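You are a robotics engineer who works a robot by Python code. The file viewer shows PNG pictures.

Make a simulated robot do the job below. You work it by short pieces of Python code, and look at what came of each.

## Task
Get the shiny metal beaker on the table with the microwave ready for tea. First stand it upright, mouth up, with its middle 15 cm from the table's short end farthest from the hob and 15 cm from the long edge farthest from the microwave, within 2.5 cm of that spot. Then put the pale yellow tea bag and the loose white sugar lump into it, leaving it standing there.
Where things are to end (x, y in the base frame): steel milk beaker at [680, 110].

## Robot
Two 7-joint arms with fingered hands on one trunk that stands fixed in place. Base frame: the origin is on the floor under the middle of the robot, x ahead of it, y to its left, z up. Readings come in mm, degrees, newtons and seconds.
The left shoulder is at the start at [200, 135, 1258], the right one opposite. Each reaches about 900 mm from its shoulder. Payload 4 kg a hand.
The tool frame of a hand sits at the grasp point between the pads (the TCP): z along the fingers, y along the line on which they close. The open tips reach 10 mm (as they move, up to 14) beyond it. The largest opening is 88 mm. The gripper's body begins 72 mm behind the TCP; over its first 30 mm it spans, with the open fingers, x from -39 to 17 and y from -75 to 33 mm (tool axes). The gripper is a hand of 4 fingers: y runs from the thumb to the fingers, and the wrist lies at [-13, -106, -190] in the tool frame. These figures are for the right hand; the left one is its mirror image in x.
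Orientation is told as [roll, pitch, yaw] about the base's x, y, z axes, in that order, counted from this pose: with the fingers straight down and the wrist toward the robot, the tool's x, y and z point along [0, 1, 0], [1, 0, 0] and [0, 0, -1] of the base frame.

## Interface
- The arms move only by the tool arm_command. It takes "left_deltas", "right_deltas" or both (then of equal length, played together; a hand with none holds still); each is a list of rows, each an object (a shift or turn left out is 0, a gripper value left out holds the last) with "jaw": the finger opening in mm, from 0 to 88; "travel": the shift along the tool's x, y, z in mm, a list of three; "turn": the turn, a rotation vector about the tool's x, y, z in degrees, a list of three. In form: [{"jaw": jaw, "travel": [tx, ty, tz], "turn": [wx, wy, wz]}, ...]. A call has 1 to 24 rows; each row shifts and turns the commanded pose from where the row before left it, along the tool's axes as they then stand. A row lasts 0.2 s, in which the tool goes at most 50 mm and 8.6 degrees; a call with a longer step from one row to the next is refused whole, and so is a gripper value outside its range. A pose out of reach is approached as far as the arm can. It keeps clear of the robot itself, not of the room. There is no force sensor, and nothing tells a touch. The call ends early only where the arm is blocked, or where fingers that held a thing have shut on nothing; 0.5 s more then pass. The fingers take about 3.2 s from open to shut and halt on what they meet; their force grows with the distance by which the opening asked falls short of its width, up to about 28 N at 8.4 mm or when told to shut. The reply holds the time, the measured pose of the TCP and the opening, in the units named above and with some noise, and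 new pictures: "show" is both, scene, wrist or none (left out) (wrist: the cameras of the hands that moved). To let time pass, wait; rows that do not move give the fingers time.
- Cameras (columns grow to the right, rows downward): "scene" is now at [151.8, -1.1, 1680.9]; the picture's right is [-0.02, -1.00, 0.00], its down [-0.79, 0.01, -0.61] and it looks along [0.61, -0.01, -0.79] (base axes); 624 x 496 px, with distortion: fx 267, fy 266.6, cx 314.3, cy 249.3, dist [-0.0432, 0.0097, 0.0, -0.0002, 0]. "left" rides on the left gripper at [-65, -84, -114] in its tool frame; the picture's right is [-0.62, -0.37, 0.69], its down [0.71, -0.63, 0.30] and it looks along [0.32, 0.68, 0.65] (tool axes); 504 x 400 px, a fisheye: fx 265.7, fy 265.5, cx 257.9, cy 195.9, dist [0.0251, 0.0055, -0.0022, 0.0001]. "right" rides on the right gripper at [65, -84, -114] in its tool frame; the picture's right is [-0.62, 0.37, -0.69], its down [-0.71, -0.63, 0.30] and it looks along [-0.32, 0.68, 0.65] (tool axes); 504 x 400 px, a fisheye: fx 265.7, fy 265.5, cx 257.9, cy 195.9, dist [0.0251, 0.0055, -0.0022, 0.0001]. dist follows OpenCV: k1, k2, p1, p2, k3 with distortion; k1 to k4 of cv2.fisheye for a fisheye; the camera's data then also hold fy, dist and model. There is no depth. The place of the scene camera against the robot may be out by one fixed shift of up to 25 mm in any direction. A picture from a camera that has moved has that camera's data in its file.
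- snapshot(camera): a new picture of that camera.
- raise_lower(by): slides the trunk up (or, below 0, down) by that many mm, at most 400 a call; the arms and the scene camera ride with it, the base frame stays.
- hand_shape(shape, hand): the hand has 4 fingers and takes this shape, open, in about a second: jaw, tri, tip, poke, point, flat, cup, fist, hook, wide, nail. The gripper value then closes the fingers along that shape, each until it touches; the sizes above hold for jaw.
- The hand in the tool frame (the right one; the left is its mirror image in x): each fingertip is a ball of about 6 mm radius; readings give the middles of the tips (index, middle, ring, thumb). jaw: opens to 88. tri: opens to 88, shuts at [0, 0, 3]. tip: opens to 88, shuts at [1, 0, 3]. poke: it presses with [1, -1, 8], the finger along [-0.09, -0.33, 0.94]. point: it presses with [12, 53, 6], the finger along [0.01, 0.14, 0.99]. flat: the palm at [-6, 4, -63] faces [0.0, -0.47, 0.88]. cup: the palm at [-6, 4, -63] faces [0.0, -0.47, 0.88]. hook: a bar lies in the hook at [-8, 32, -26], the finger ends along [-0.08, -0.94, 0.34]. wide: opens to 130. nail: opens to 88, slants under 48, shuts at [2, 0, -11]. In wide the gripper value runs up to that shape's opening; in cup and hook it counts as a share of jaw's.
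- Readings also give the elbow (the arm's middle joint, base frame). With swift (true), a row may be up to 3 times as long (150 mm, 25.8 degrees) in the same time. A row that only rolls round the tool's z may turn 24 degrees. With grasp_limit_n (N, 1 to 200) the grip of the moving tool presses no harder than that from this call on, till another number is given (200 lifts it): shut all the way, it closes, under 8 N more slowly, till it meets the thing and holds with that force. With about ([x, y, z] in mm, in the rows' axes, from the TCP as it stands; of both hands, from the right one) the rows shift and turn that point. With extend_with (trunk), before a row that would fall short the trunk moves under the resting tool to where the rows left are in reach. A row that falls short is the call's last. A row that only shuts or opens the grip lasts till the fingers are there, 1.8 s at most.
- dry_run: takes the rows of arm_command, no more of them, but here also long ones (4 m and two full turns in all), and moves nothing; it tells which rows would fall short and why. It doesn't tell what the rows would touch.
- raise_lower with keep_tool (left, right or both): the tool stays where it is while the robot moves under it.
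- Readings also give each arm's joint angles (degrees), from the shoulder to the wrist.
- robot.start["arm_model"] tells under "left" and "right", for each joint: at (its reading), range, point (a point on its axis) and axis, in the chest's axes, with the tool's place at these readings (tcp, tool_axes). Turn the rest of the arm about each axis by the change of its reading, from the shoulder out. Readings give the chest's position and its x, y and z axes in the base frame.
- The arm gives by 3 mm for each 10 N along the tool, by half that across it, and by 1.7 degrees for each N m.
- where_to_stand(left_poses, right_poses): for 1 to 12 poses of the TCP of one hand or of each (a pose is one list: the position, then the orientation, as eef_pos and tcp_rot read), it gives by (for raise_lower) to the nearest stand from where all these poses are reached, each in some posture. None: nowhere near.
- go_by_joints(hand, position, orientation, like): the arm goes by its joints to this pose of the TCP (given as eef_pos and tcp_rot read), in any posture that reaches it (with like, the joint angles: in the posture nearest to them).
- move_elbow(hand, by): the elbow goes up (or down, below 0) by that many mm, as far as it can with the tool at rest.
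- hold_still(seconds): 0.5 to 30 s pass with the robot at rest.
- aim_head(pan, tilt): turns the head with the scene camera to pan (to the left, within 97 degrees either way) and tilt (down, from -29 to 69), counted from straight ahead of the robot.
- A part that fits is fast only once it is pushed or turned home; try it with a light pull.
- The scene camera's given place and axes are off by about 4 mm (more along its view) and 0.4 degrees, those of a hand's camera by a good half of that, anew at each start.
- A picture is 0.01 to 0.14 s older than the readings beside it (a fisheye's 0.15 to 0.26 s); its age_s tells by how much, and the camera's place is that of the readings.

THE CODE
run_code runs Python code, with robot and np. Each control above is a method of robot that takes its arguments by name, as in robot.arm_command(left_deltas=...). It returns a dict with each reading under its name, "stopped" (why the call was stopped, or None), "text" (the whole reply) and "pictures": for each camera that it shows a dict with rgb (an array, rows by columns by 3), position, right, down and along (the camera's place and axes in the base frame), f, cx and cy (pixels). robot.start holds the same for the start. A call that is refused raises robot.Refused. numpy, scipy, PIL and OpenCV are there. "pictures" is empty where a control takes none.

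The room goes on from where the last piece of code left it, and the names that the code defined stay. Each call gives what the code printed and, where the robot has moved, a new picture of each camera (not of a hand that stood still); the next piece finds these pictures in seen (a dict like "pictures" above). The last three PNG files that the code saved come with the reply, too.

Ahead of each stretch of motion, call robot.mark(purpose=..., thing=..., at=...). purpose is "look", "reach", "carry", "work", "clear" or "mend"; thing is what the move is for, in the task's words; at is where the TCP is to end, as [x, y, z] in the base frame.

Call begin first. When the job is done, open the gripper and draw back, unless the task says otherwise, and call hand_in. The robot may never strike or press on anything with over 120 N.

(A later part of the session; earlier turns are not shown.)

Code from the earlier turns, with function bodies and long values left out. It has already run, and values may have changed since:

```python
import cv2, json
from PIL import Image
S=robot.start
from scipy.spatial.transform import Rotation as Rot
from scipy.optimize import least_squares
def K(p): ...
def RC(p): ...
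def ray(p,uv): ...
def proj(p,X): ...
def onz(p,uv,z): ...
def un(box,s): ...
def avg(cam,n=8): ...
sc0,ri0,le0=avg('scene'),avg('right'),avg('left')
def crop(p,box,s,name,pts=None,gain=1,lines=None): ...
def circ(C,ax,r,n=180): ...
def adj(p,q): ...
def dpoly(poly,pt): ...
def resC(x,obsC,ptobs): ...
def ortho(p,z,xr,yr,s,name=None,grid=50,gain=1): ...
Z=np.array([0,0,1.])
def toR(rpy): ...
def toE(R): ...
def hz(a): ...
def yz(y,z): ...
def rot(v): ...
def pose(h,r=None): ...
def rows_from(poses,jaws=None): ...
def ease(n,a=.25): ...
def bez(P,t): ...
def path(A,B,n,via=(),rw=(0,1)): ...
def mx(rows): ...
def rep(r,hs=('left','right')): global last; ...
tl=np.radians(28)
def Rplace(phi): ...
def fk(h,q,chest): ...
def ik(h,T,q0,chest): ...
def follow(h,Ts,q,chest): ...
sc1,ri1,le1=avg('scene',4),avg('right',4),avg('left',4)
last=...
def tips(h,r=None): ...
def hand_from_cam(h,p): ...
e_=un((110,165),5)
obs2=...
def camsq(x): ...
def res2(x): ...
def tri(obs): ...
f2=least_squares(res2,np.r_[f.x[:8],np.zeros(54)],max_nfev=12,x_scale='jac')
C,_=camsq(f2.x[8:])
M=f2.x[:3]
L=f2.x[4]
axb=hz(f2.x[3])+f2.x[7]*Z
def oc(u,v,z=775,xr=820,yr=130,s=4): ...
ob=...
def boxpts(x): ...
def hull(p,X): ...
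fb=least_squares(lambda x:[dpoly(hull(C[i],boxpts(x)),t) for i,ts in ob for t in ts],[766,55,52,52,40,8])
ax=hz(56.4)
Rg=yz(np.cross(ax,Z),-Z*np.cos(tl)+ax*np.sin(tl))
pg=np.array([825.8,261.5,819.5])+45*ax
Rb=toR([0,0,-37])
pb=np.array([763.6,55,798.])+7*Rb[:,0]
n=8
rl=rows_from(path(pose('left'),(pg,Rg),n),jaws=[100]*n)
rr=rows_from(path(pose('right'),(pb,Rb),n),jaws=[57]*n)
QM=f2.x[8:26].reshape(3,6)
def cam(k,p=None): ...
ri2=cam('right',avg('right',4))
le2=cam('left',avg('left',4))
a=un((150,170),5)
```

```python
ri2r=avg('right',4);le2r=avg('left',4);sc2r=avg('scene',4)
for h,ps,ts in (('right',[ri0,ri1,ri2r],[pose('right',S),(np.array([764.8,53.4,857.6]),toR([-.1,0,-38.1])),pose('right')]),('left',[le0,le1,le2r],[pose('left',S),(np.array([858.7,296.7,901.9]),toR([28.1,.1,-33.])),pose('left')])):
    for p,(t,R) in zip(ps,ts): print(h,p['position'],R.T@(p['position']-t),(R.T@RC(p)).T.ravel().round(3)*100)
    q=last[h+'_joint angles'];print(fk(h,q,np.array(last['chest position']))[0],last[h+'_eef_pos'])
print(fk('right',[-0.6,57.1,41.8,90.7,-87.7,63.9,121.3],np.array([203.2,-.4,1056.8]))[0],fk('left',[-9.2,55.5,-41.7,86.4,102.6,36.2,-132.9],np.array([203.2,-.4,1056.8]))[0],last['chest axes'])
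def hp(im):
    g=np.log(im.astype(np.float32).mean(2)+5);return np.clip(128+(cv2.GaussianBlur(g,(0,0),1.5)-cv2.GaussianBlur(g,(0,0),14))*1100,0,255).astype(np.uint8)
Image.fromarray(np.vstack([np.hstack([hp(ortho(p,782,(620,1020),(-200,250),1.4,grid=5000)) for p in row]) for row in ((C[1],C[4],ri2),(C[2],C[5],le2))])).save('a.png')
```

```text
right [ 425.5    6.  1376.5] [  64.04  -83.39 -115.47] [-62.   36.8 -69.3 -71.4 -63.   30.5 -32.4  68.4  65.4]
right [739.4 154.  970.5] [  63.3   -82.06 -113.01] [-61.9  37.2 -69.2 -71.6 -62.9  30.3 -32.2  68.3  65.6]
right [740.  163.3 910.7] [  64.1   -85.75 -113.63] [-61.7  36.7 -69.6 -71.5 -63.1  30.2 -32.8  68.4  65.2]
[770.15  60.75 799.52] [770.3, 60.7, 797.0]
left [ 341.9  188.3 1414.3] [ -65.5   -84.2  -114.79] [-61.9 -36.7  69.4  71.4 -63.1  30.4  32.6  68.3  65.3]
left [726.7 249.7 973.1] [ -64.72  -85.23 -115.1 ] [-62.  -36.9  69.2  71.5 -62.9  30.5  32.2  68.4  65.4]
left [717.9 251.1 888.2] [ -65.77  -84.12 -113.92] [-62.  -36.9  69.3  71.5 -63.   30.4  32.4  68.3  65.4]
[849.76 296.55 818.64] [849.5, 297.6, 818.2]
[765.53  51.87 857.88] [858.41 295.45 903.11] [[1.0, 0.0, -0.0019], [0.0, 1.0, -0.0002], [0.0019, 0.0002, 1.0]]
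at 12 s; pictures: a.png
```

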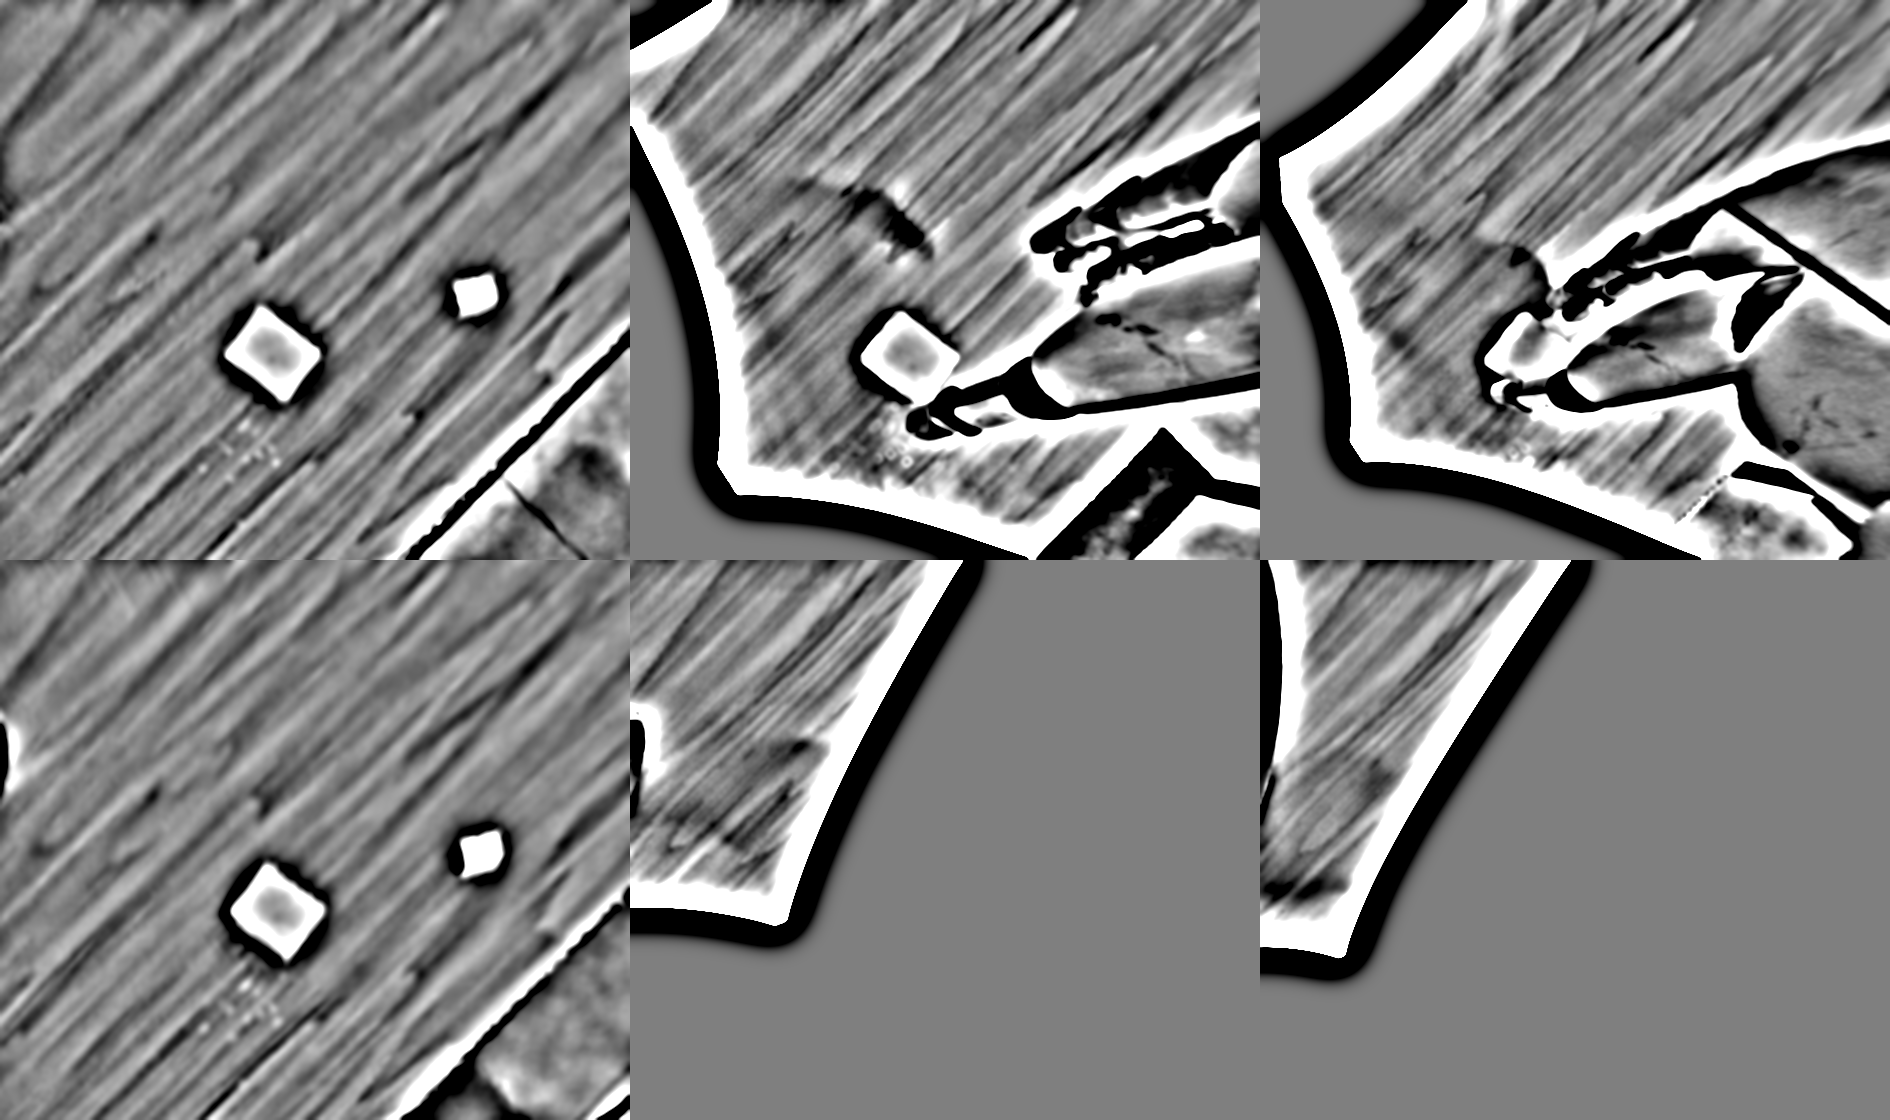

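```python
def orth_raw(p,z,xr,yr,s=1):
    xs=np.arange(xr[0],xr[1],1/s);ys=np.arange(yr[0],yr[1],1/s);X,Y=np.meshgrid(xs,ys,indexing='ij')
    uv=proj(p,np.stack([X.ravel(),Y.ravel(),np.full(X.size,z)],1)).reshape(X.shape+(2,)).astype(np.float32)
    im=cv2.remap(np.array(p['rgb'],np.float32),uv[...,0],uv[...,1],cv2.INTER_CUBIC)
    r,g,b=im[...,0]+1,im[...,1]+1,im[...,2]+1
    m=(r/g>1.12)&(r/g<1.45)&(g/b>1.05)&(g/b<1.4)&(r>35)&((X-480)>abs(Y-111)+8)
    m=cv2.erode(cv2.morphologyEx(m.astype(np.uint8),cv2.MORPH_CLOSE,np.ones((3,3))),np.ones((9,9))).astype(np.float32)
    l=np.log(np.clip(im.mean(2),1,None)+3);G=lambda a,sg:cv2.GaussianBlur(a,(0,0),sg)
    return (G(l*m,2)/(G(m,2)+1e-6)-G(l*m,7)/(G(m,7)+1e-6)).astype(np.float32),m
XR,YR=(520,1060),(-250,480)
def matches(Cs,pairs,z=782,h=20,w=9):
    O={i:orth_raw(Cs[i],z,XR,YR) for i in set(np.ravel(pairs))};out=[]
    for i,j in pairs:
        A,ma=O[i];B,mb=O[j];U=[];V=[];W=[]
        for x in range(h+w,A.shape[0]-h-w,16):
            for y in range(h+w,A.shape[1]-h-w,16):
                if ma[x-h:x+h+1,y-h:y+h+1].mean()<.97 or mb[x-h:x+h+1,y-h:y+h+1].mean()<.97: continue
                N=cv2.matchTemplate(B[x-h-w:x+h+w+1,y-h-w:y+h+w+1],A[x-h:x+h+1,y-h:y+h+1],cv2.TM_CCOEFF_NORMED)
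                u,v=np.unravel_index(N.argmax(),N.shape)
                if N.max()<.8 or min(u,v)==0 or max(u,v)==2*w: continue
                g=np.array([N[u+1,v]-N[u-1,v],N[u,v+1]-N[u,v-1]])/2;hx=(N[u+1,v+1]+N[u-1,v-1]-N[u+1,v-1]-N[u-1,v+1])/4
                H=-np.array([[N[u+1,v]+N[u-1,v]-2*N[u,v],hx],[hx,N[u,v+1]+N[u,v-1]-2*N[u,v]]]);ev,E=np.linalg.eigh(H)
                if ev[0]<=0: continue
                dd=np.linalg.solve(H,g)
                if abs(dd).max()>2: continue
                X=np.array([XR[0]+x,YR[0]+y,z]);U.append(proj(Cs[i],X)[0]);V.append(proj(Cs[j],X+[u-w+dd[0],v-w+dd[1],0])[0]);W.append((E*(np.sqrt(ev/ev[1])*[.5,1])).T)
        if U: out.append((i,j,np.array([RC(Cs[i]).T@ray(Cs[i],u)[1] for u in U]),np.array([RC(Cs[j]).T@ray(Cs[j],u)[1] for u in V]),np.array(W)))
        print(i,j,len(U),end='; ')
    return out
views=[sc0,ri0,le0,sc1,ri1,le1,ri2r,le2r];kind=[0,1,2,0,1,2,1,2]
def camsq(x):
    qm=x[:18].reshape(3,6);qv=x[18:].reshape(-1,6)
    pr=np.r_[(qm/np.array([[12,12,12,.3,.3,.3],[1.5,1.5,3,.2,.2,.2],[1.5,1.5,3,.2,.2,.2]])).ravel(),(qv/np.array([1.2,1.2,1.2,.15,.15,.15])).ravel()]
    return [adj(p,qm[kind[i]]+qv[i]) for i,p in enumerate(views)],pr
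def gz(p,D,z):
    d=D@RC(p).T;return (p['position']+d*((z-p['position'][2])/d[:,2])[:,None])[:,:2]
crumb=[[(6,a(*u)),(4,e_(*v))] for u,v in [((450,997),(388,939)),((78,1118),(68,1011)),((313,1017),(264,943)),((282,831),(243,795))]]
for k,t in enumerate([((306,509),(835,503)),((93,525),(625,520)),((217,498),(750,495)),((213,405),(745,400))]): crumb[k]+=[(i,proj(C[i],oc(*u))[0]) for i,u in zip((1,2),t)]
def res3(x):
    Cs,pr=camsq(x[1:]);res=[pr]
    for i,j,U,V,W in MT:
        e=np.einsum('nij,nj->ni',W,gz(Cs[i],U,x[0])-gz(Cs[j],V,x[0])).ravel()/.6;res.append(np.sign(e)*np.sqrt(np.log1p(e*e))*.6)
    for o in crumb:
        X=np.array([onz(Cs[i],uv,x[0])[:2] for i,uv in o]);res.append((X-X.mean(0)).ravel()/.6)
    return np.concatenate(res)
x3=np.r_[782,QM.ravel(),np.zeros(6*len(views))]
for it in range(2):
    Cs,_=camsq(x3[1:]);MT=matches(Cs,[(1,2),(1,3),(0,1),(1,4),(2,4),(4,6),(1,6),(2,6),(1,5),(2,5),(5,7),(1,7),(2,7),(4,5),(6,7),(4,7)],z=x3[0])
    f3=least_squares(res3,x3,x_scale='jac',max_nfev=25);x3=f3.x;print('\n',x3[0],np.sqrt(np.linalg.inv(f3.jac.T@f3.jac)[0,0]));print(x3[1:].reshape(-1,6))
Cs,_=camsq(x3[1:]);print([ (c['position']-v['position']) for c,v in zip(Cs,views)])
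```

```text
1 2 663; 1 3 141; 0 1 478; 1 4 262; 2 4 251; 4 6 102; 1 6 93; 2 6 59; 1 5 110; 2 5 108; 5 7 11; 1 7 40; 2 7 13; 4 5 77; 6 7 12; 4 7 32; 
 778.6298879216222 1.5351588498919337
[[-6.54  1.45 -2.16  0.02 -0.    0.16]
 [ 1.67 -0.73 -4.95  0.19  0.04  0.1 ]
 [ 1.5   0.8   4.3  -0.08  0.17 -0.08]
 [-0.11 -0.03  0.05  0.01 -0.01  0.03]
 [ 0.03  0.64 -0.07  0.02  0.01 -0.04]
 [ 0.15  0.61  0.4  -0.01  0.05 -0.01]
 [ 0.04  0.04 -0.07  0.    0.01  0.01]
 [-1.1   0.05 -0.36  0.    0.01  0.03]
 [ 1.75 -0.63  1.43  0.03  0.14 -0.04]
 [ 2.14 -1.15 -0.36  0.08  0.01  0.06]
 [-0.94  0.53 -1.14 -0.06 -0.1   0.  ]]
1 2 670; 1 3 145; 0 1 478; 1 4 270; 2 4 256; 4 6 186; 1 6 205; 2 6 197; 1 5 114; 2 5 109; 5 7 64; 1 7 63; 2 7 61; 4 5 84; 6 7 16; 4 7 48; 
 778.4287434045751 1.5238344235809627
[[-6.01  1.45 -2.1   0.01 -0.04  0.16]
 [ 1.66 -0.63 -4.91  0.19  0.    0.1 ]
 [ 1.49  0.89  4.22 -0.08  0.17 -0.07]
 [-0.07 -0.05  0.09  0.01 -0.01  0.03]
 [ 0.02  0.77 -0.01  0.04  0.02 -0.03]
 [ 0.16  0.58  0.41 -0.03  0.04 -0.02]
 [ 0.01  0.06 -0.11 -0.   -0.    0.01]
 [-1.26  0.02 -0.46 -0.01  0.04  0.02]
 [ 1.93 -0.65  1.58  0.02  0.12 -0.04]
 [ 2.3  -1.19 -0.31  0.07 -0.06  0.06]
 [-1.14  0.65 -1.32 -0.03 -0.07  0.02]]
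[array([-2.24,  6.12,  0.74]), array([-2.84,  0.46,  4.34]), array([ 1.63,  1.53, -4.62]), array([-2.45,  6.04,  0.83]), array([-1.28,  3.45,  3.98]), array([ 3.69,  1.02, -5.55]), array([-0.46,  1.03,  6.71]), array([ 2.3 ,  1.88, -1.45])]
at 12 s; pictures: none, as the robot has not moved
```

```python
ZT=x3[0];QM=x3[1:19].reshape(3,6)
MR={'right':np.array([[-.619,.369,-.694],[-.715,-.630,.303],[-.325,.684,.654]]).T,'left':np.array([[-.62,-.368,.693],[.715,-.63,.304],[.324,.683,.654]]).T}
MO={'right':np.array([64.6,-84,-114.]),'left':np.array([-65.2,-84.3,-114.3])}
def toolcam(h,p):
    d=dict(p);d['position']=MO[h];d['right'],d['down'],d['along']=MR[h].T;return adj(d,QM[['scene','right','left'].index(h)])
def handpose(h,p):
    t=toolcam(h,p);R=RC(p)@RC(t).T;return p['position']-R@t['position'],R
a=un((170,120),4)
obs3=obs2+[(le2r,7,dict(mouth=[a(*x) for x in [(212,225),(250,155),(370,118),(520,140),(680,228),(768,360),(725,445),(600,470),(440,436),(290,350)]],base=[a(*x) for x in [(170,797),(230,850),(310,878)]],side=[a(*x) for x in [(625,640),(555,732)]]))]
def res4(x):
    M=x[:3];L,r1,r2=x[4:7];ax=hz(x[3])+x[7]*Z;ax/=np.linalg.norm(ax);res=[]
    for _,i,o in obs3:
        p=Cs[i];pm=proj(p,circ(M,ax,r1));pb=proj(p,circ(M+L*ax,ax,r2))
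        res+=[dpoly(pm,t) for t in o['mouth']]+[dpoly(pb,t) for t in o['base']]
        for t in o['side']:
            oo,d=ray(p,t);n=np.cross(d,ax);n/=np.linalg.norm(n);res.append((abs((M-oo)@n)-r2)/np.linalg.norm(M+L/2*ax-oo)*266)
    return res
f4=least_squares(res4,f2.x[:8]);print(f4.x,np.std(f4.fun))
t,R=handpose('left',Cs[7]);print(t,toE(R),'mouth rel',(f4.x[:3]-t)@np.array([ax,Rg[:,1],Z]).T)
a=un((150,170),5);ob2=ob+[(6,[a(*x) for x in [(205,375),(315,222),(425,225),(570,385),(215,490),(262,532)]])]
fb=least_squares(lambda x:[dpoly(hull(Cs[i],boxpts(x)),t) for i,ts in ob2 for t in ts],fb.x);print(fb.x,np.std(fb.fun))
t,R=handpose('right',Cs[6]);print(t,toE(R),R.T@(np.r_[fb.x[:2],ZT]-t))
```

```text
[828.29 263.11 814.32  56.77 101.07  35.24  36.57   0.01] 0.5266090572481011
[848.74 297.78 819.35] [ 28.06   0.19 -33.59] mouth rel [-40.2    2.15  -5.03]
[763.91  54.18  52.76  54.64  45.28   8.7 ] 0.5124786149948853
[769.39  59.89 799.01] [  0.14  -0.2  -37.07] [-7.91 -1.   20.56]
at 12 s; pictures: none, as the robot has not moved
```

```python
def T(R,d): return [float(v) for v in R.T@np.array(d,float)]
p,R=pose('left');d=-4*Z+2*Rg[:,1]+3*ax
robot.mark(purpose='reach',thing='shiny metal beaker',at=[float(v) for v in p+d])
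rep(robot.arm_command(left_deltas=[dict(travel=T(R,d/2),jaw=92),dict(travel=T(R,d/2),jaw=84),dict(jaw=0)],grasp_limit_n=22),['left'])
p,R=pose('right')
robot.mark(purpose='reach',thing='pale yellow tea bag',at=[float(v) for v in p-9*Z])
rep(robot.arm_command(right_deltas=[dict(travel=[0,-1,5.5]),dict(travel=[0,0,3.5]),dict(jaw=0)],grasp_limit_n=8),['right'])
```

```text
stopped None t 13.9 chest [203.2, -0.4, 1057.0]
left [852.1, 299.5, 816.1] [28.0, 0.2, -33.6] 76.3 [[-5.4, 43.4, 3.2], [9.5, 38.9, 4.6], [22.6, 38.3, 0.3], [0.8, -44.5, 2.0]] [-6.9, 64.2, -38.3, 86.3, 117.4, 36.9, -146.7] [534.8, 116.7, 1188.4]
stopped None t 18.1 chest [202.9, -0.4, 1057.0]
right [769.0, 60.7, 790.3] [0.2, 0.0, -37.1] 0.0 [[8.0, -1.3, 1.1], [-6.1, 1.3, 4.0], [-21.1, -5.9, -49.9], [-1.4, -11.6, 2.8]] [-3.3, 64.7, 38.6, 88.0, -93.9, 61.4, 126.2] [536.2, -90.8, 1185.8]
at 18 s; pictures: scene, right, left
```

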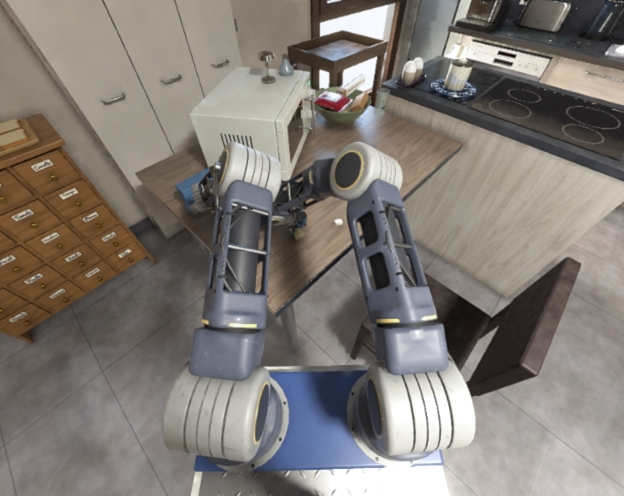

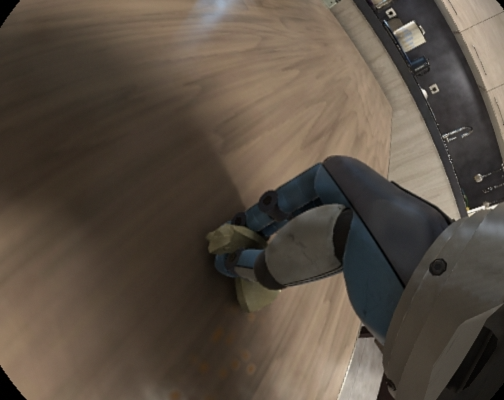

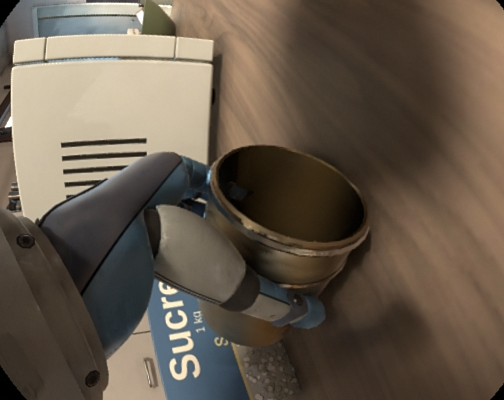

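```python
ri3=cam('right',avg('right',4));le3=cam('left',avg('left',4));sc3=cam('scene',avg('scene',4))
crop(ri3,(180,190,310,330),7,'a.png',gain=1.8)
crop(sc3,(270,200,330,260),14,'b.png',gain=1.6)
crop(le3,(170,120,400,370),4,'c.png',gain=1.5)
print(last['text'])
```

```text
clock: 18.1
left_eef_pos: [852.0, 299.7, 816.1]
left_tcp_rot: [28.0, 0.2, -33.6]
left_grip_width: 75.8
left_shape: wide
left_fingertips: [[-4.3, 42.8, 3.5], [9.2, 39.2, 3.0], [22.6, 38.3, 0.3], [-0.7, -44.7, 3.4]]
left_joint angles: [-6.9, 64.3, -38.3, 86.2, 117.4, 36.9, -146.7]
left_elbow: [536.0, 117.3, 1188.7]
right_eef_pos: [769.0, 60.7, 790.3]
right_tcp_rot: [0.2, 0.0, -37.1]
right_grip_width: 0.0
right_shape: tri
right_fingertips: [[8.0, -1.3, 1.1], [-6.1, 1.3, 4.0], [-21.1, -5.9, -49.9], [-1.4, -11.6, 2.8]]
right_joint angles: [-3.3, 64.7, 38.6, 88.0, -93.9, 61.4, 126.2]
right_elbow: [536.2, -90.8, 1185.8]
right joints allow a turn about the tool's z of: [80.0, -180.0]
trunk travel left (down, up): [-513.0, 257.0]
chest position: [202.9, -0.4, 1057.0]
chest axes: [[1.0, 0.0, -0.0017], [0.0, 1.0, -0.0002], [0.0017, 0.0002, 1.0]]
head pan, tilt: [-0.9, 52.6]
at 19 s; pictures: a.png, b.png, c.png
```

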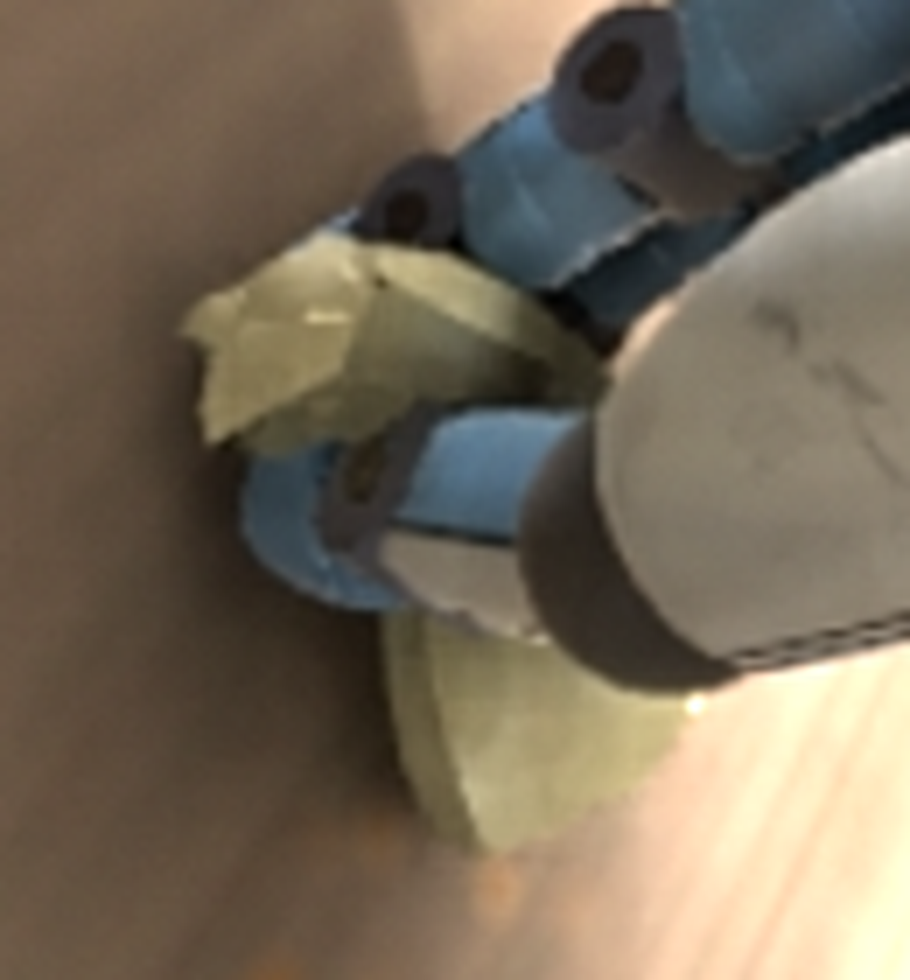

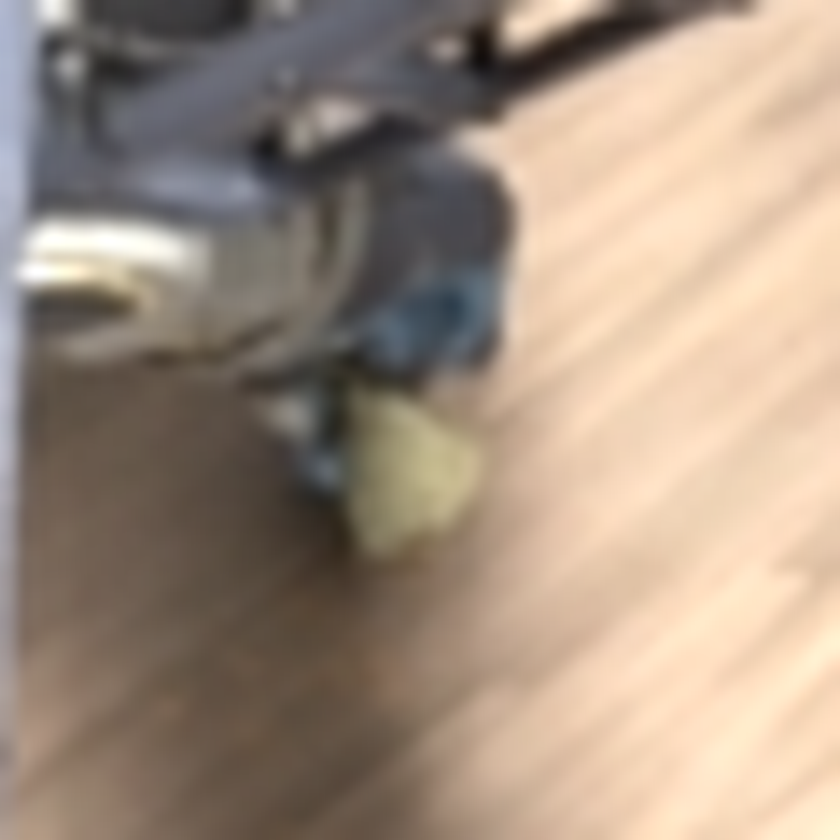

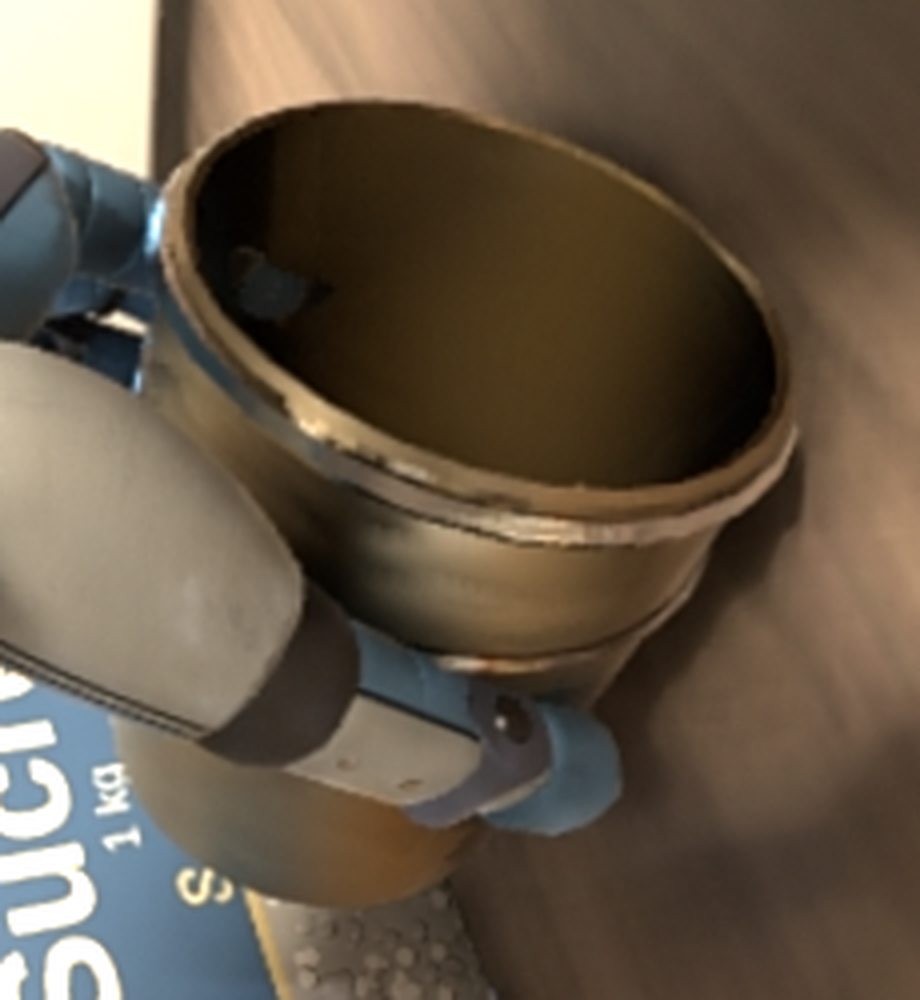

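```python
RI,RO,LB=35.2,36.5,101.
def fitcup(p,o,M0,a0):
    a0=a0/np.linalg.norm(a0);u=np.cross(a0,[0.1,1,0.05]);u/=np.linalg.norm(u);v=np.cross(a0,u)
    def A(x): ax=a0+x[3]*u+x[4]*v;return ax/np.linalg.norm(ax)
    def r(x):
        M=x[:3];ax=A(x);pm=proj(p,circ(M,ax,RI));pb=proj(p,circ(M+LB*ax,ax,RO))
        res=[dpoly(pm,t) for t in o['mouth']]+[dpoly(pb,t) for t in o['base']]
        for t in o['side']:
            oo,d=ray(p,t);n=np.cross(d,ax);n/=np.linalg.norm(n);res.append((abs((M-oo)@n)-RO)/np.linalg.norm(M+LB/2*ax-oo)*266)
        return res
    s=least_squares(r,np.r_[M0,0,0]);return s.x[:3],A(s.x),np.std(s.fun)
a=un((170,120),4);at0=np.array([np.cos(tl),0,np.sin(tl)])
o=dict(mouth=[a(*x) for x in [(192,230),(235,150),(360,110),(520,135),(680,228),(778,375),(735,458),(600,488),(440,454),(270,357)]],base=[a(*x) for x in [(113,740),(160,835),(250,888),(350,905),(430,882)]],side=[a(*x) for x in [(600,695),(148,340),(703,545)]])
Mt,At,sd=fitcup(toolcam('left',le3),o,-44*at0,at0);print(Mt,At,sd,np.degrees(np.arctan2(At[2],At[0])),np.degrees(np.arcsin(At[1])),Mt+LB*At)
def placepose(Mt,At,phi,h):
    R=Rplace(phi);w=np.cross(R@At,-Z);R=Rot.from_rotvec(w/np.linalg.norm(w)*np.arcsin(np.linalg.norm(w))).as_matrix()@R
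    return np.array([680,110,ZT+h])-R@(Mt+LB*At),R
TL=placepose(Mt,At,-85,25);print(TL[0],toE(TL[1]))
Rd=toR([0,0,-5])@rot([0,62,0]);TR=(np.array([700,-35,925.]),Rd)
A=pose('left');B=pose('right')
PL=path(A,TL,22,via=[A[0]+[0,0,130],TL[0]+[20,20,90]],rw=(.1,.97));PR=path(B,TR,14,via=[B[0]+[0,0,110]],rw=(.12,1));PR+=[PR[-1]]*8
rl=rows_from(PL);rr=rows_from(PR);print(mx(rl),mx(rr))
HP=np.array([[0,0,0],[0,50,0],[0,-50,0],[65,-84,-114],[-13,-106,-190],[-10,-40,-100],[-10,30,-70.]])
def hpts(h,Tt): return Tt[0]+(HP*([-1,1,1] if h=='left' else [1,1,1]))@Tt[1].T
for l,r_ in zip(PL,PR):
    cup=np.vstack([circ(Mt,At,38,13),circ(Mt+LB*At,At,37,13)])@l[1].T+l[0];X=np.vstack([hpts('left',l),cup]);Y=hpts('right',r_)
    print(l[0].round(),round(cup[:,2].min()),round(np.linalg.norm(X[:,None]-Y[None],axis=2).min()),end=' | ')
print(robot.dry_run(left_deltas=rl,right_deltas=rr)['text'])
```

```text
[-38.85  -2.59 -20.35] [ 0.89 -0.01  0.46] 0.803109067238824 27.257902990376795 -0.3841664106046899 [50.93 -3.26 25.9 ]
[682.9  109.95 860.59] [-62.74  -0.38   5.  ]
(np.float64(20.2), np.float64(6.7)) (np.float64(18.6), np.float64(7.4))
[852. 300. 816.] 778 95 | [852. 300. 818.] 780 95 | [852. 300. 823.] 785 95 | [851. 299. 833.] 794 97 | [849. 297. 845.] 807 115 | [845. 292. 860.] 821 133 | [838. 283. 877.] 832 151 | [828. 272. 891.] 841 172 | [817. 260. 902.] 847 193 | [805. 246. 911.] 851 189 | [792. 232. 916.] 854 186 | [779. 217. 920.] 855 184 | [765. 202. 922.] 855 178 | [752. 186. 921.] 854 169 | [739. 172. 919.] 851 156 | [726. 157. 914.] 847 142 | [713. 143. 907.] 841 130 | [701. 130. 897.] 833 120 | [693. 121. 886.] 825 114 | [688. 115. 876.] 817 111 | [685. 112. 867.] 810 110 | [683. 110. 862.] 805 109 | [683. 110. 861.] 803 109 | every row is in reach
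left fingertips at the last pose, as now bent (base frame): [[727.0, 109.0, 862.0], [722.0, 116.0, 850.0], [722.0, 125.0, 839.0], [640.0, 105.0, 857.0]]
right fingertips at the last pose, as now bent (base frame): [[699.0, -29.0, 929.0], [701.0, -34.0, 916.0], [691.0, -92.0, 930.0], [688.0, -31.0, 922.0]]
at 19 s; pictures: scene
```

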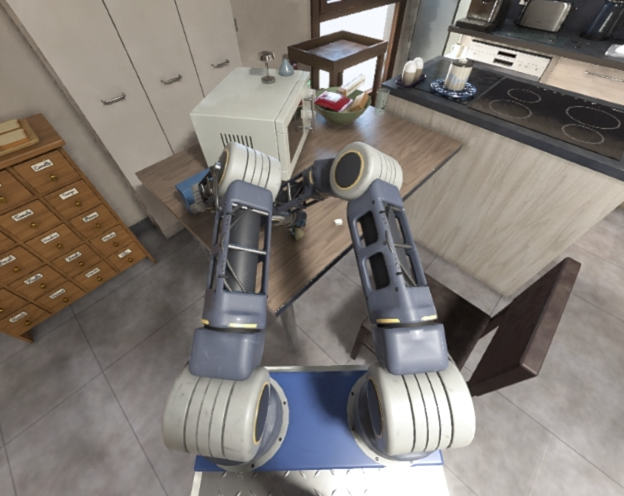

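```python
robot.mark(purpose='carry',thing='shiny metal beaker (the right hand lifts the tea bag aside)',at=[float(v) for v in TL[0]-25*Z])
rep(robot.arm_command(left_deltas=rl,right_deltas=rr))
ri4=cam('right',avg('right',3));le4=cam('left',avg('left',3))
crop(le4,(170,120,400,370),4,'c.png',gain=1.3)
crop(ri4,(60,130,330,400),4,'a.png',gain=1.3)
```

```text
stopped None t 23.6 chest [203.0, -0.8, 1056.8]
left [683.4, 112.2, 859.1] [-62.8, -0.6, 4.5] 76.2 [[-4.3, 42.8, 3.5], [8.4, 38.5, 3.6], [22.6, 38.3, 0.3], [0.8, -44.8, 3.7]] [6.7, 54.5, -17.2, 119.6, 115.3, 78.2, -94.5] [511.0, 183.2, 1238.7]
right [699.2, -35.1, 921.7] [61.9, 0.0, -4.9] 0.0 [[8.1, -0.4, 2.9], [-6.1, 1.3, 4.0], [-21.6, -3.5, -55.7], [0.5, -10.6, 4.0]] [64.8, 85.2, 76.7, 124.0, -150.3, 16.1, 133.4] [386.8, -443.7, 1079.6]
at 24 s; pictures: scene, right, left, c.png, a.png
```

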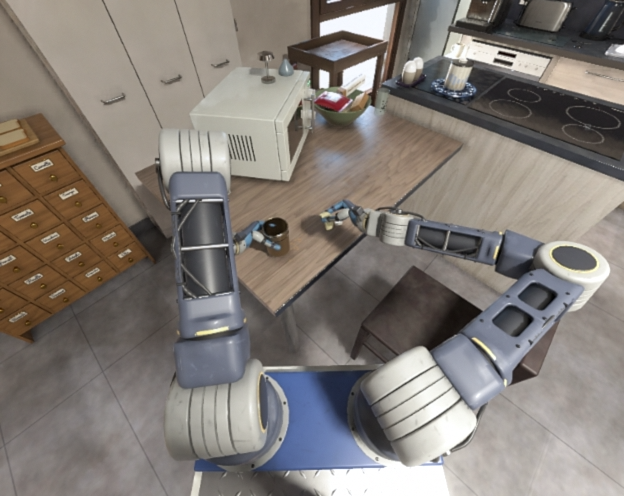

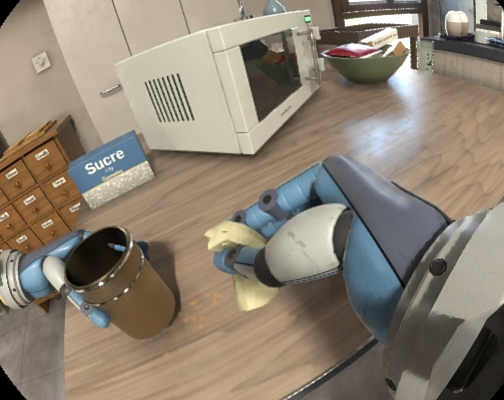

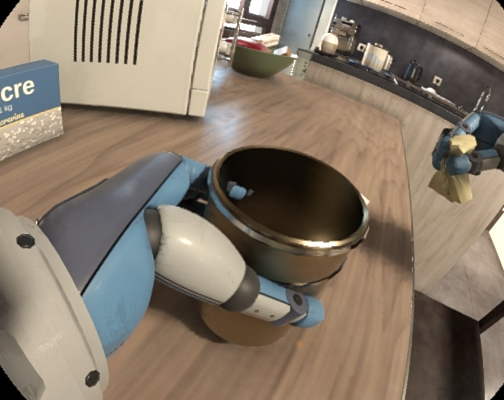

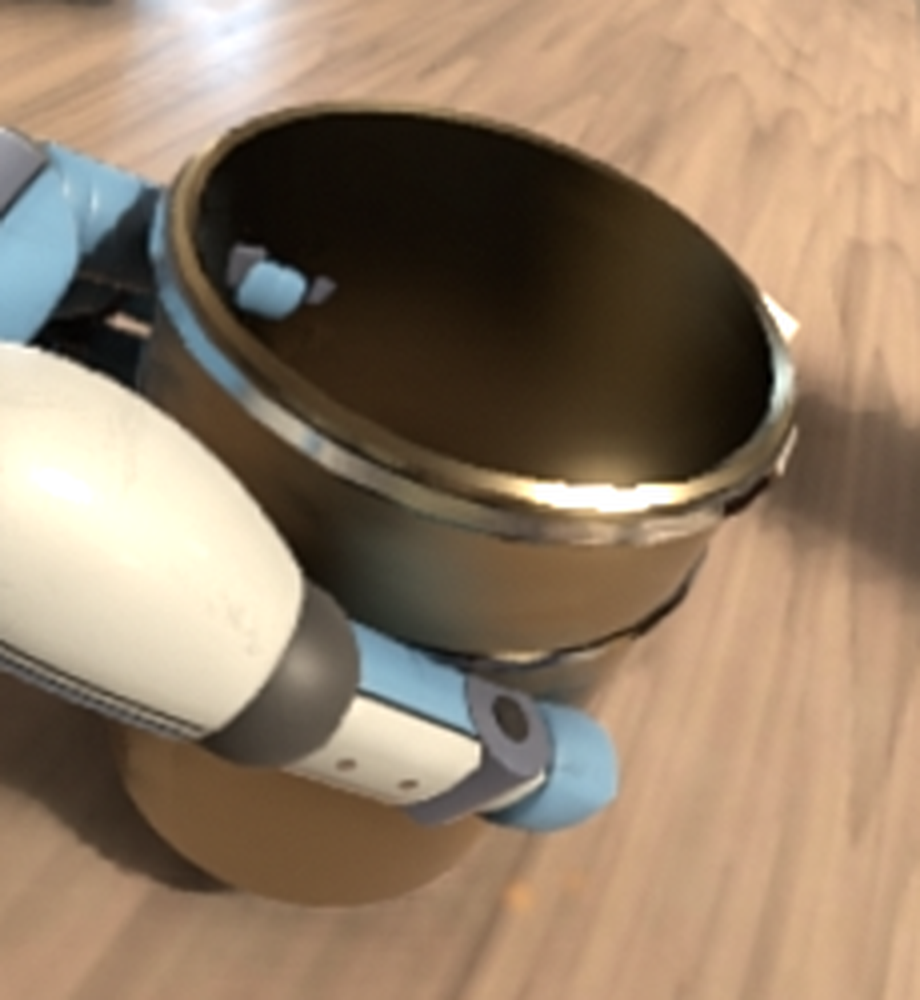

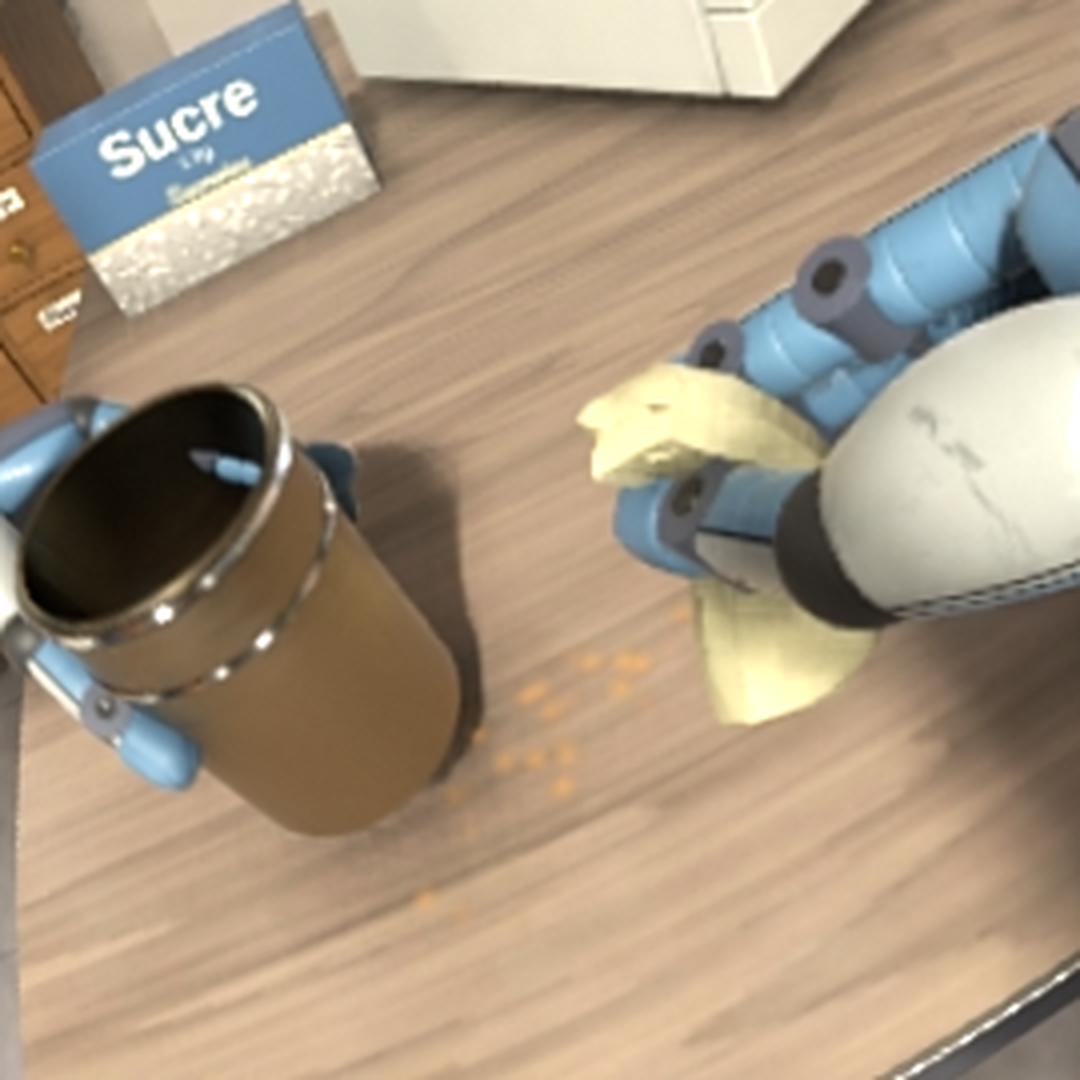

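```python
b=un((60,130),4)
o2=dict(mouth=[b(*x) for x in [(22,570),(55,485),(130,417),(215,387),(265,430),(250,505),(170,585),(70,623)]],base=[b(*x) for x in [(300,832),(350,832),(410,798),(450,745),(460,690)]],side=[b(*x) for x in [(220,778),(270,818),(370,550),(435,638)]])
Mw,Aw,sd=fitcup(ri4,o2,np.array([680,110,904.]),-Z);print(Mw,Aw,sd,Mw+LB*Aw)
o=dict(mouth=[a(*x) for x in [(192,230),(235,152),(360,112),(520,137),(680,230),(777,375),(735,455),(600,482),(440,450),(270,357)]],base=[a(*x) for x in [(116,740),(162,835),(250,890),(350,907),(430,882)]],side=[a(*x) for x in [(600,695),(148,340),(703,545)]])
Mw2,Aw2,sd=fitcup(le4,o,np.array([680,110,904.]),-Z);print(Mw2,Aw2,sd,Mw2+LB*Aw2)
print('speck',onz(ri4,b(563,787),ZT),onz(ri4,b(533,692),ZT),onz(ri4,b(621,689),ZT),[onz(Cs[4],c_[1][1],ZT) for c_ in crumb])
sc4=cam('scene',avg('scene',3))
Image.fromarray(np.hstack([ortho(p,ZT,(450,900),(-150,330),1.3) for p in (sc4,ri4,le4)])).save('a.png')
crop(le4,(410,100,504,215),8,'b.png')
crop(sc4,(240,180,380,270),8,'c.png')
```

```text
[680.02 112.37 904.29] [ 0.    0.02 -1.  ] 0.3364738847079122 [680.36 114.2  803.31]
[681.93 110.   902.65] [-0.01 -0.   -1.  ] 0.8775922260148373 [681.19 109.61 801.65]
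speck [688.83  54.33 778.43] [715.55  77.66 778.43] [723.02  50.11 778.43] [array([689.62,  52.23, 778.43]), array([685.16, 105.28, 778.43]), array([692.01,  73.69, 778.43]), array([715.36,  75.18, 778.43])]
at 24 s; pictures: a.png, b.png, c.png
```

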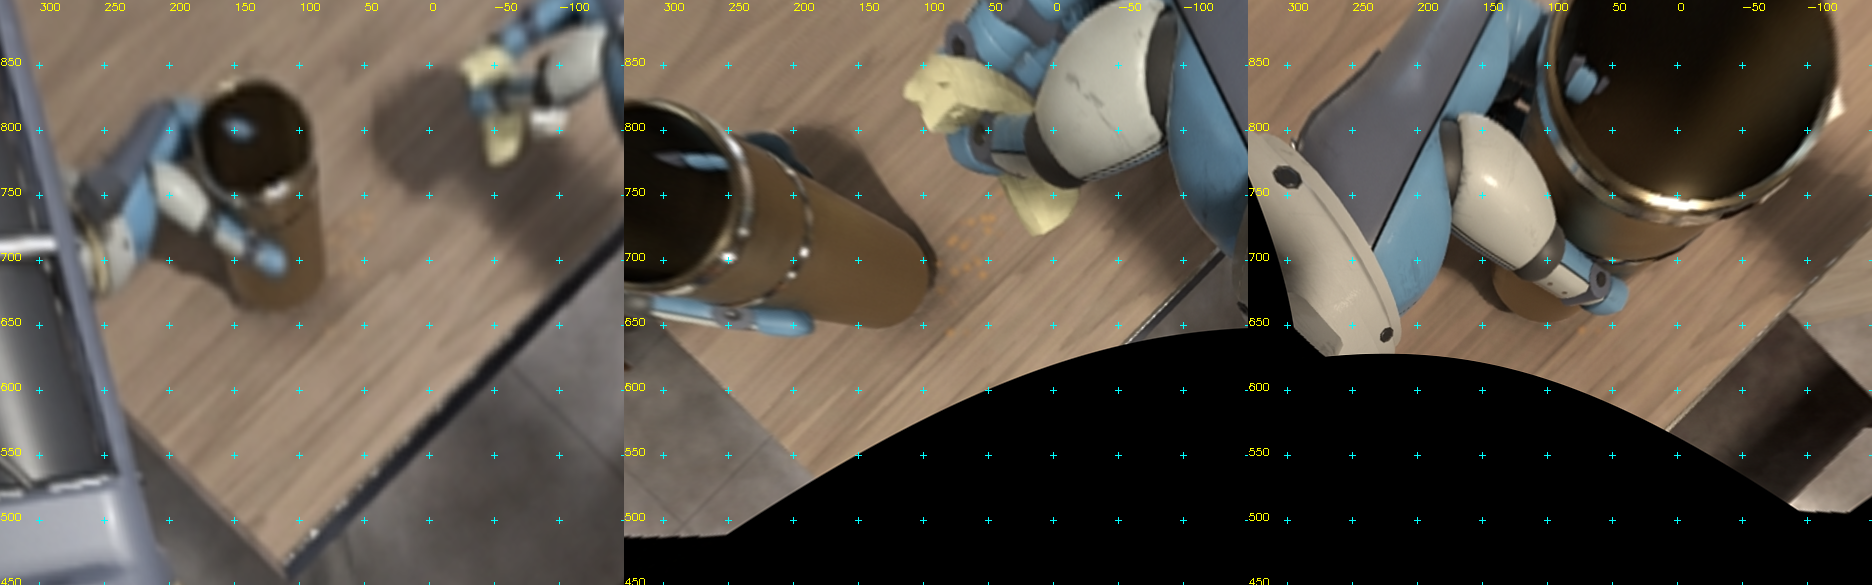

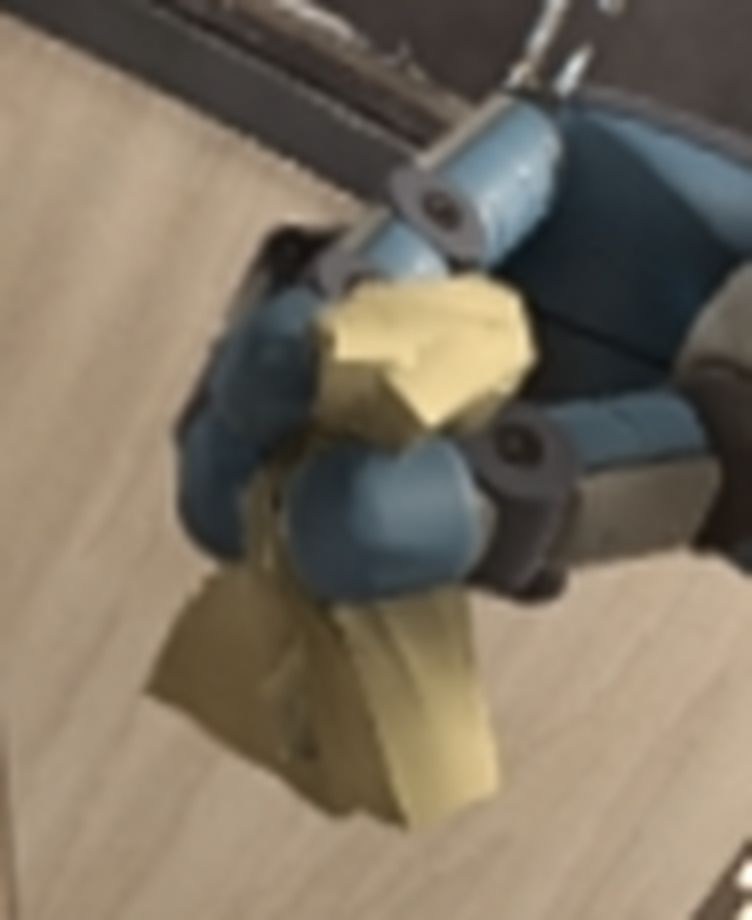

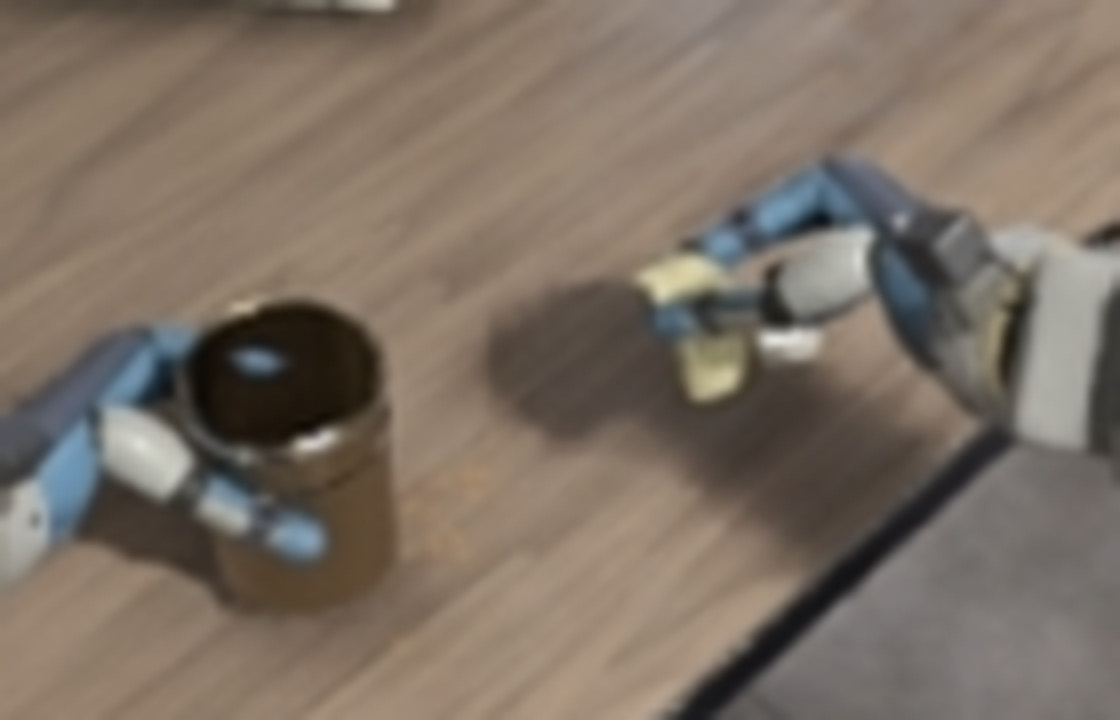

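```python
l_=un((410,100),8);s_=un((240,180),8)
tR,RR=handpose('right',ri4)
for nm,obs in dict(near=[(le4,l_(410,828)),(ri4,b(735,724)),(sc4,s_(695,405))],top=[(le4,l_(428,428)),(ri4,b(597,478))],topfar=[(le4,l_(312,322)),(ri4,b(578,418))]).items():
    X,e=tri(obs);print(nm,X-tR,e)
o_,d0=ray(le4,l_(146,690));print('far corner line',[o_+d0*(y-o_[1])/d0[1]-tR for y in (-35,-50,-65)])
p,R=pose('left');B=(p+np.array([-1.5,-1,-25.5]),R)
robot.mark(purpose='carry',thing='shiny metal beaker',at=[float(v) for v in B[0]])
rows=[dict(travel=T(R,(B[0]-p)*k)) for k in (.2,.3,.25,.15,.1)]
rep(robot.arm_command(left_deltas=rows),['left'])
ri5=cam('right',avg('right',3));le5=cam('left',avg('left',3))
crop(ri5,(60,130,330,400),4,'a.png',gain=1.3,lines=[circ(np.array([679,111.5,ZT]),Z,RO),circ(np.array([679,111.5,ZT+LB]),Z,RI)])
crop(le5,(170,120,400,370),4,'c.png',gain=1.3)
```

```text
near [-31.36  -5.28 -23.38] [array([0.34, 1.16]), array([-0.13, -0.7 ]), array([ 0.75, -0.5 ])]
top [-15.71  10.85  12.34] [array([0.03, 0.13]), array([-0.01, -0.08])]
topfar [-5.04 18.86 13.74] [array([0.56, 2.64]), array([-0.32, -1.77])]
far corner line [array([  0.97,   0.53, -30.06]), array([  8.45, -14.47, -35.39]), array([ 15.93, -29.47, -40.71])]
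stopped None t 25.4 chest [202.9, -0.8, 1057.0]
left [681.8, 108.7, 834.9] [-62.8, -0.7, 4.5] 76.5 [[-4.3, 42.8, 3.5], [8.4, 38.5, 3.6], [22.6, 38.3, 0.3], [-1.1, -44.4, 2.9]] [7.2, 58.3, -16.1, 118.4, 116.9, 79.1, -97.1] [521.1, 188.3, 1217.7]
at 26 s; pictures: scene, left, a.png, c.png
```

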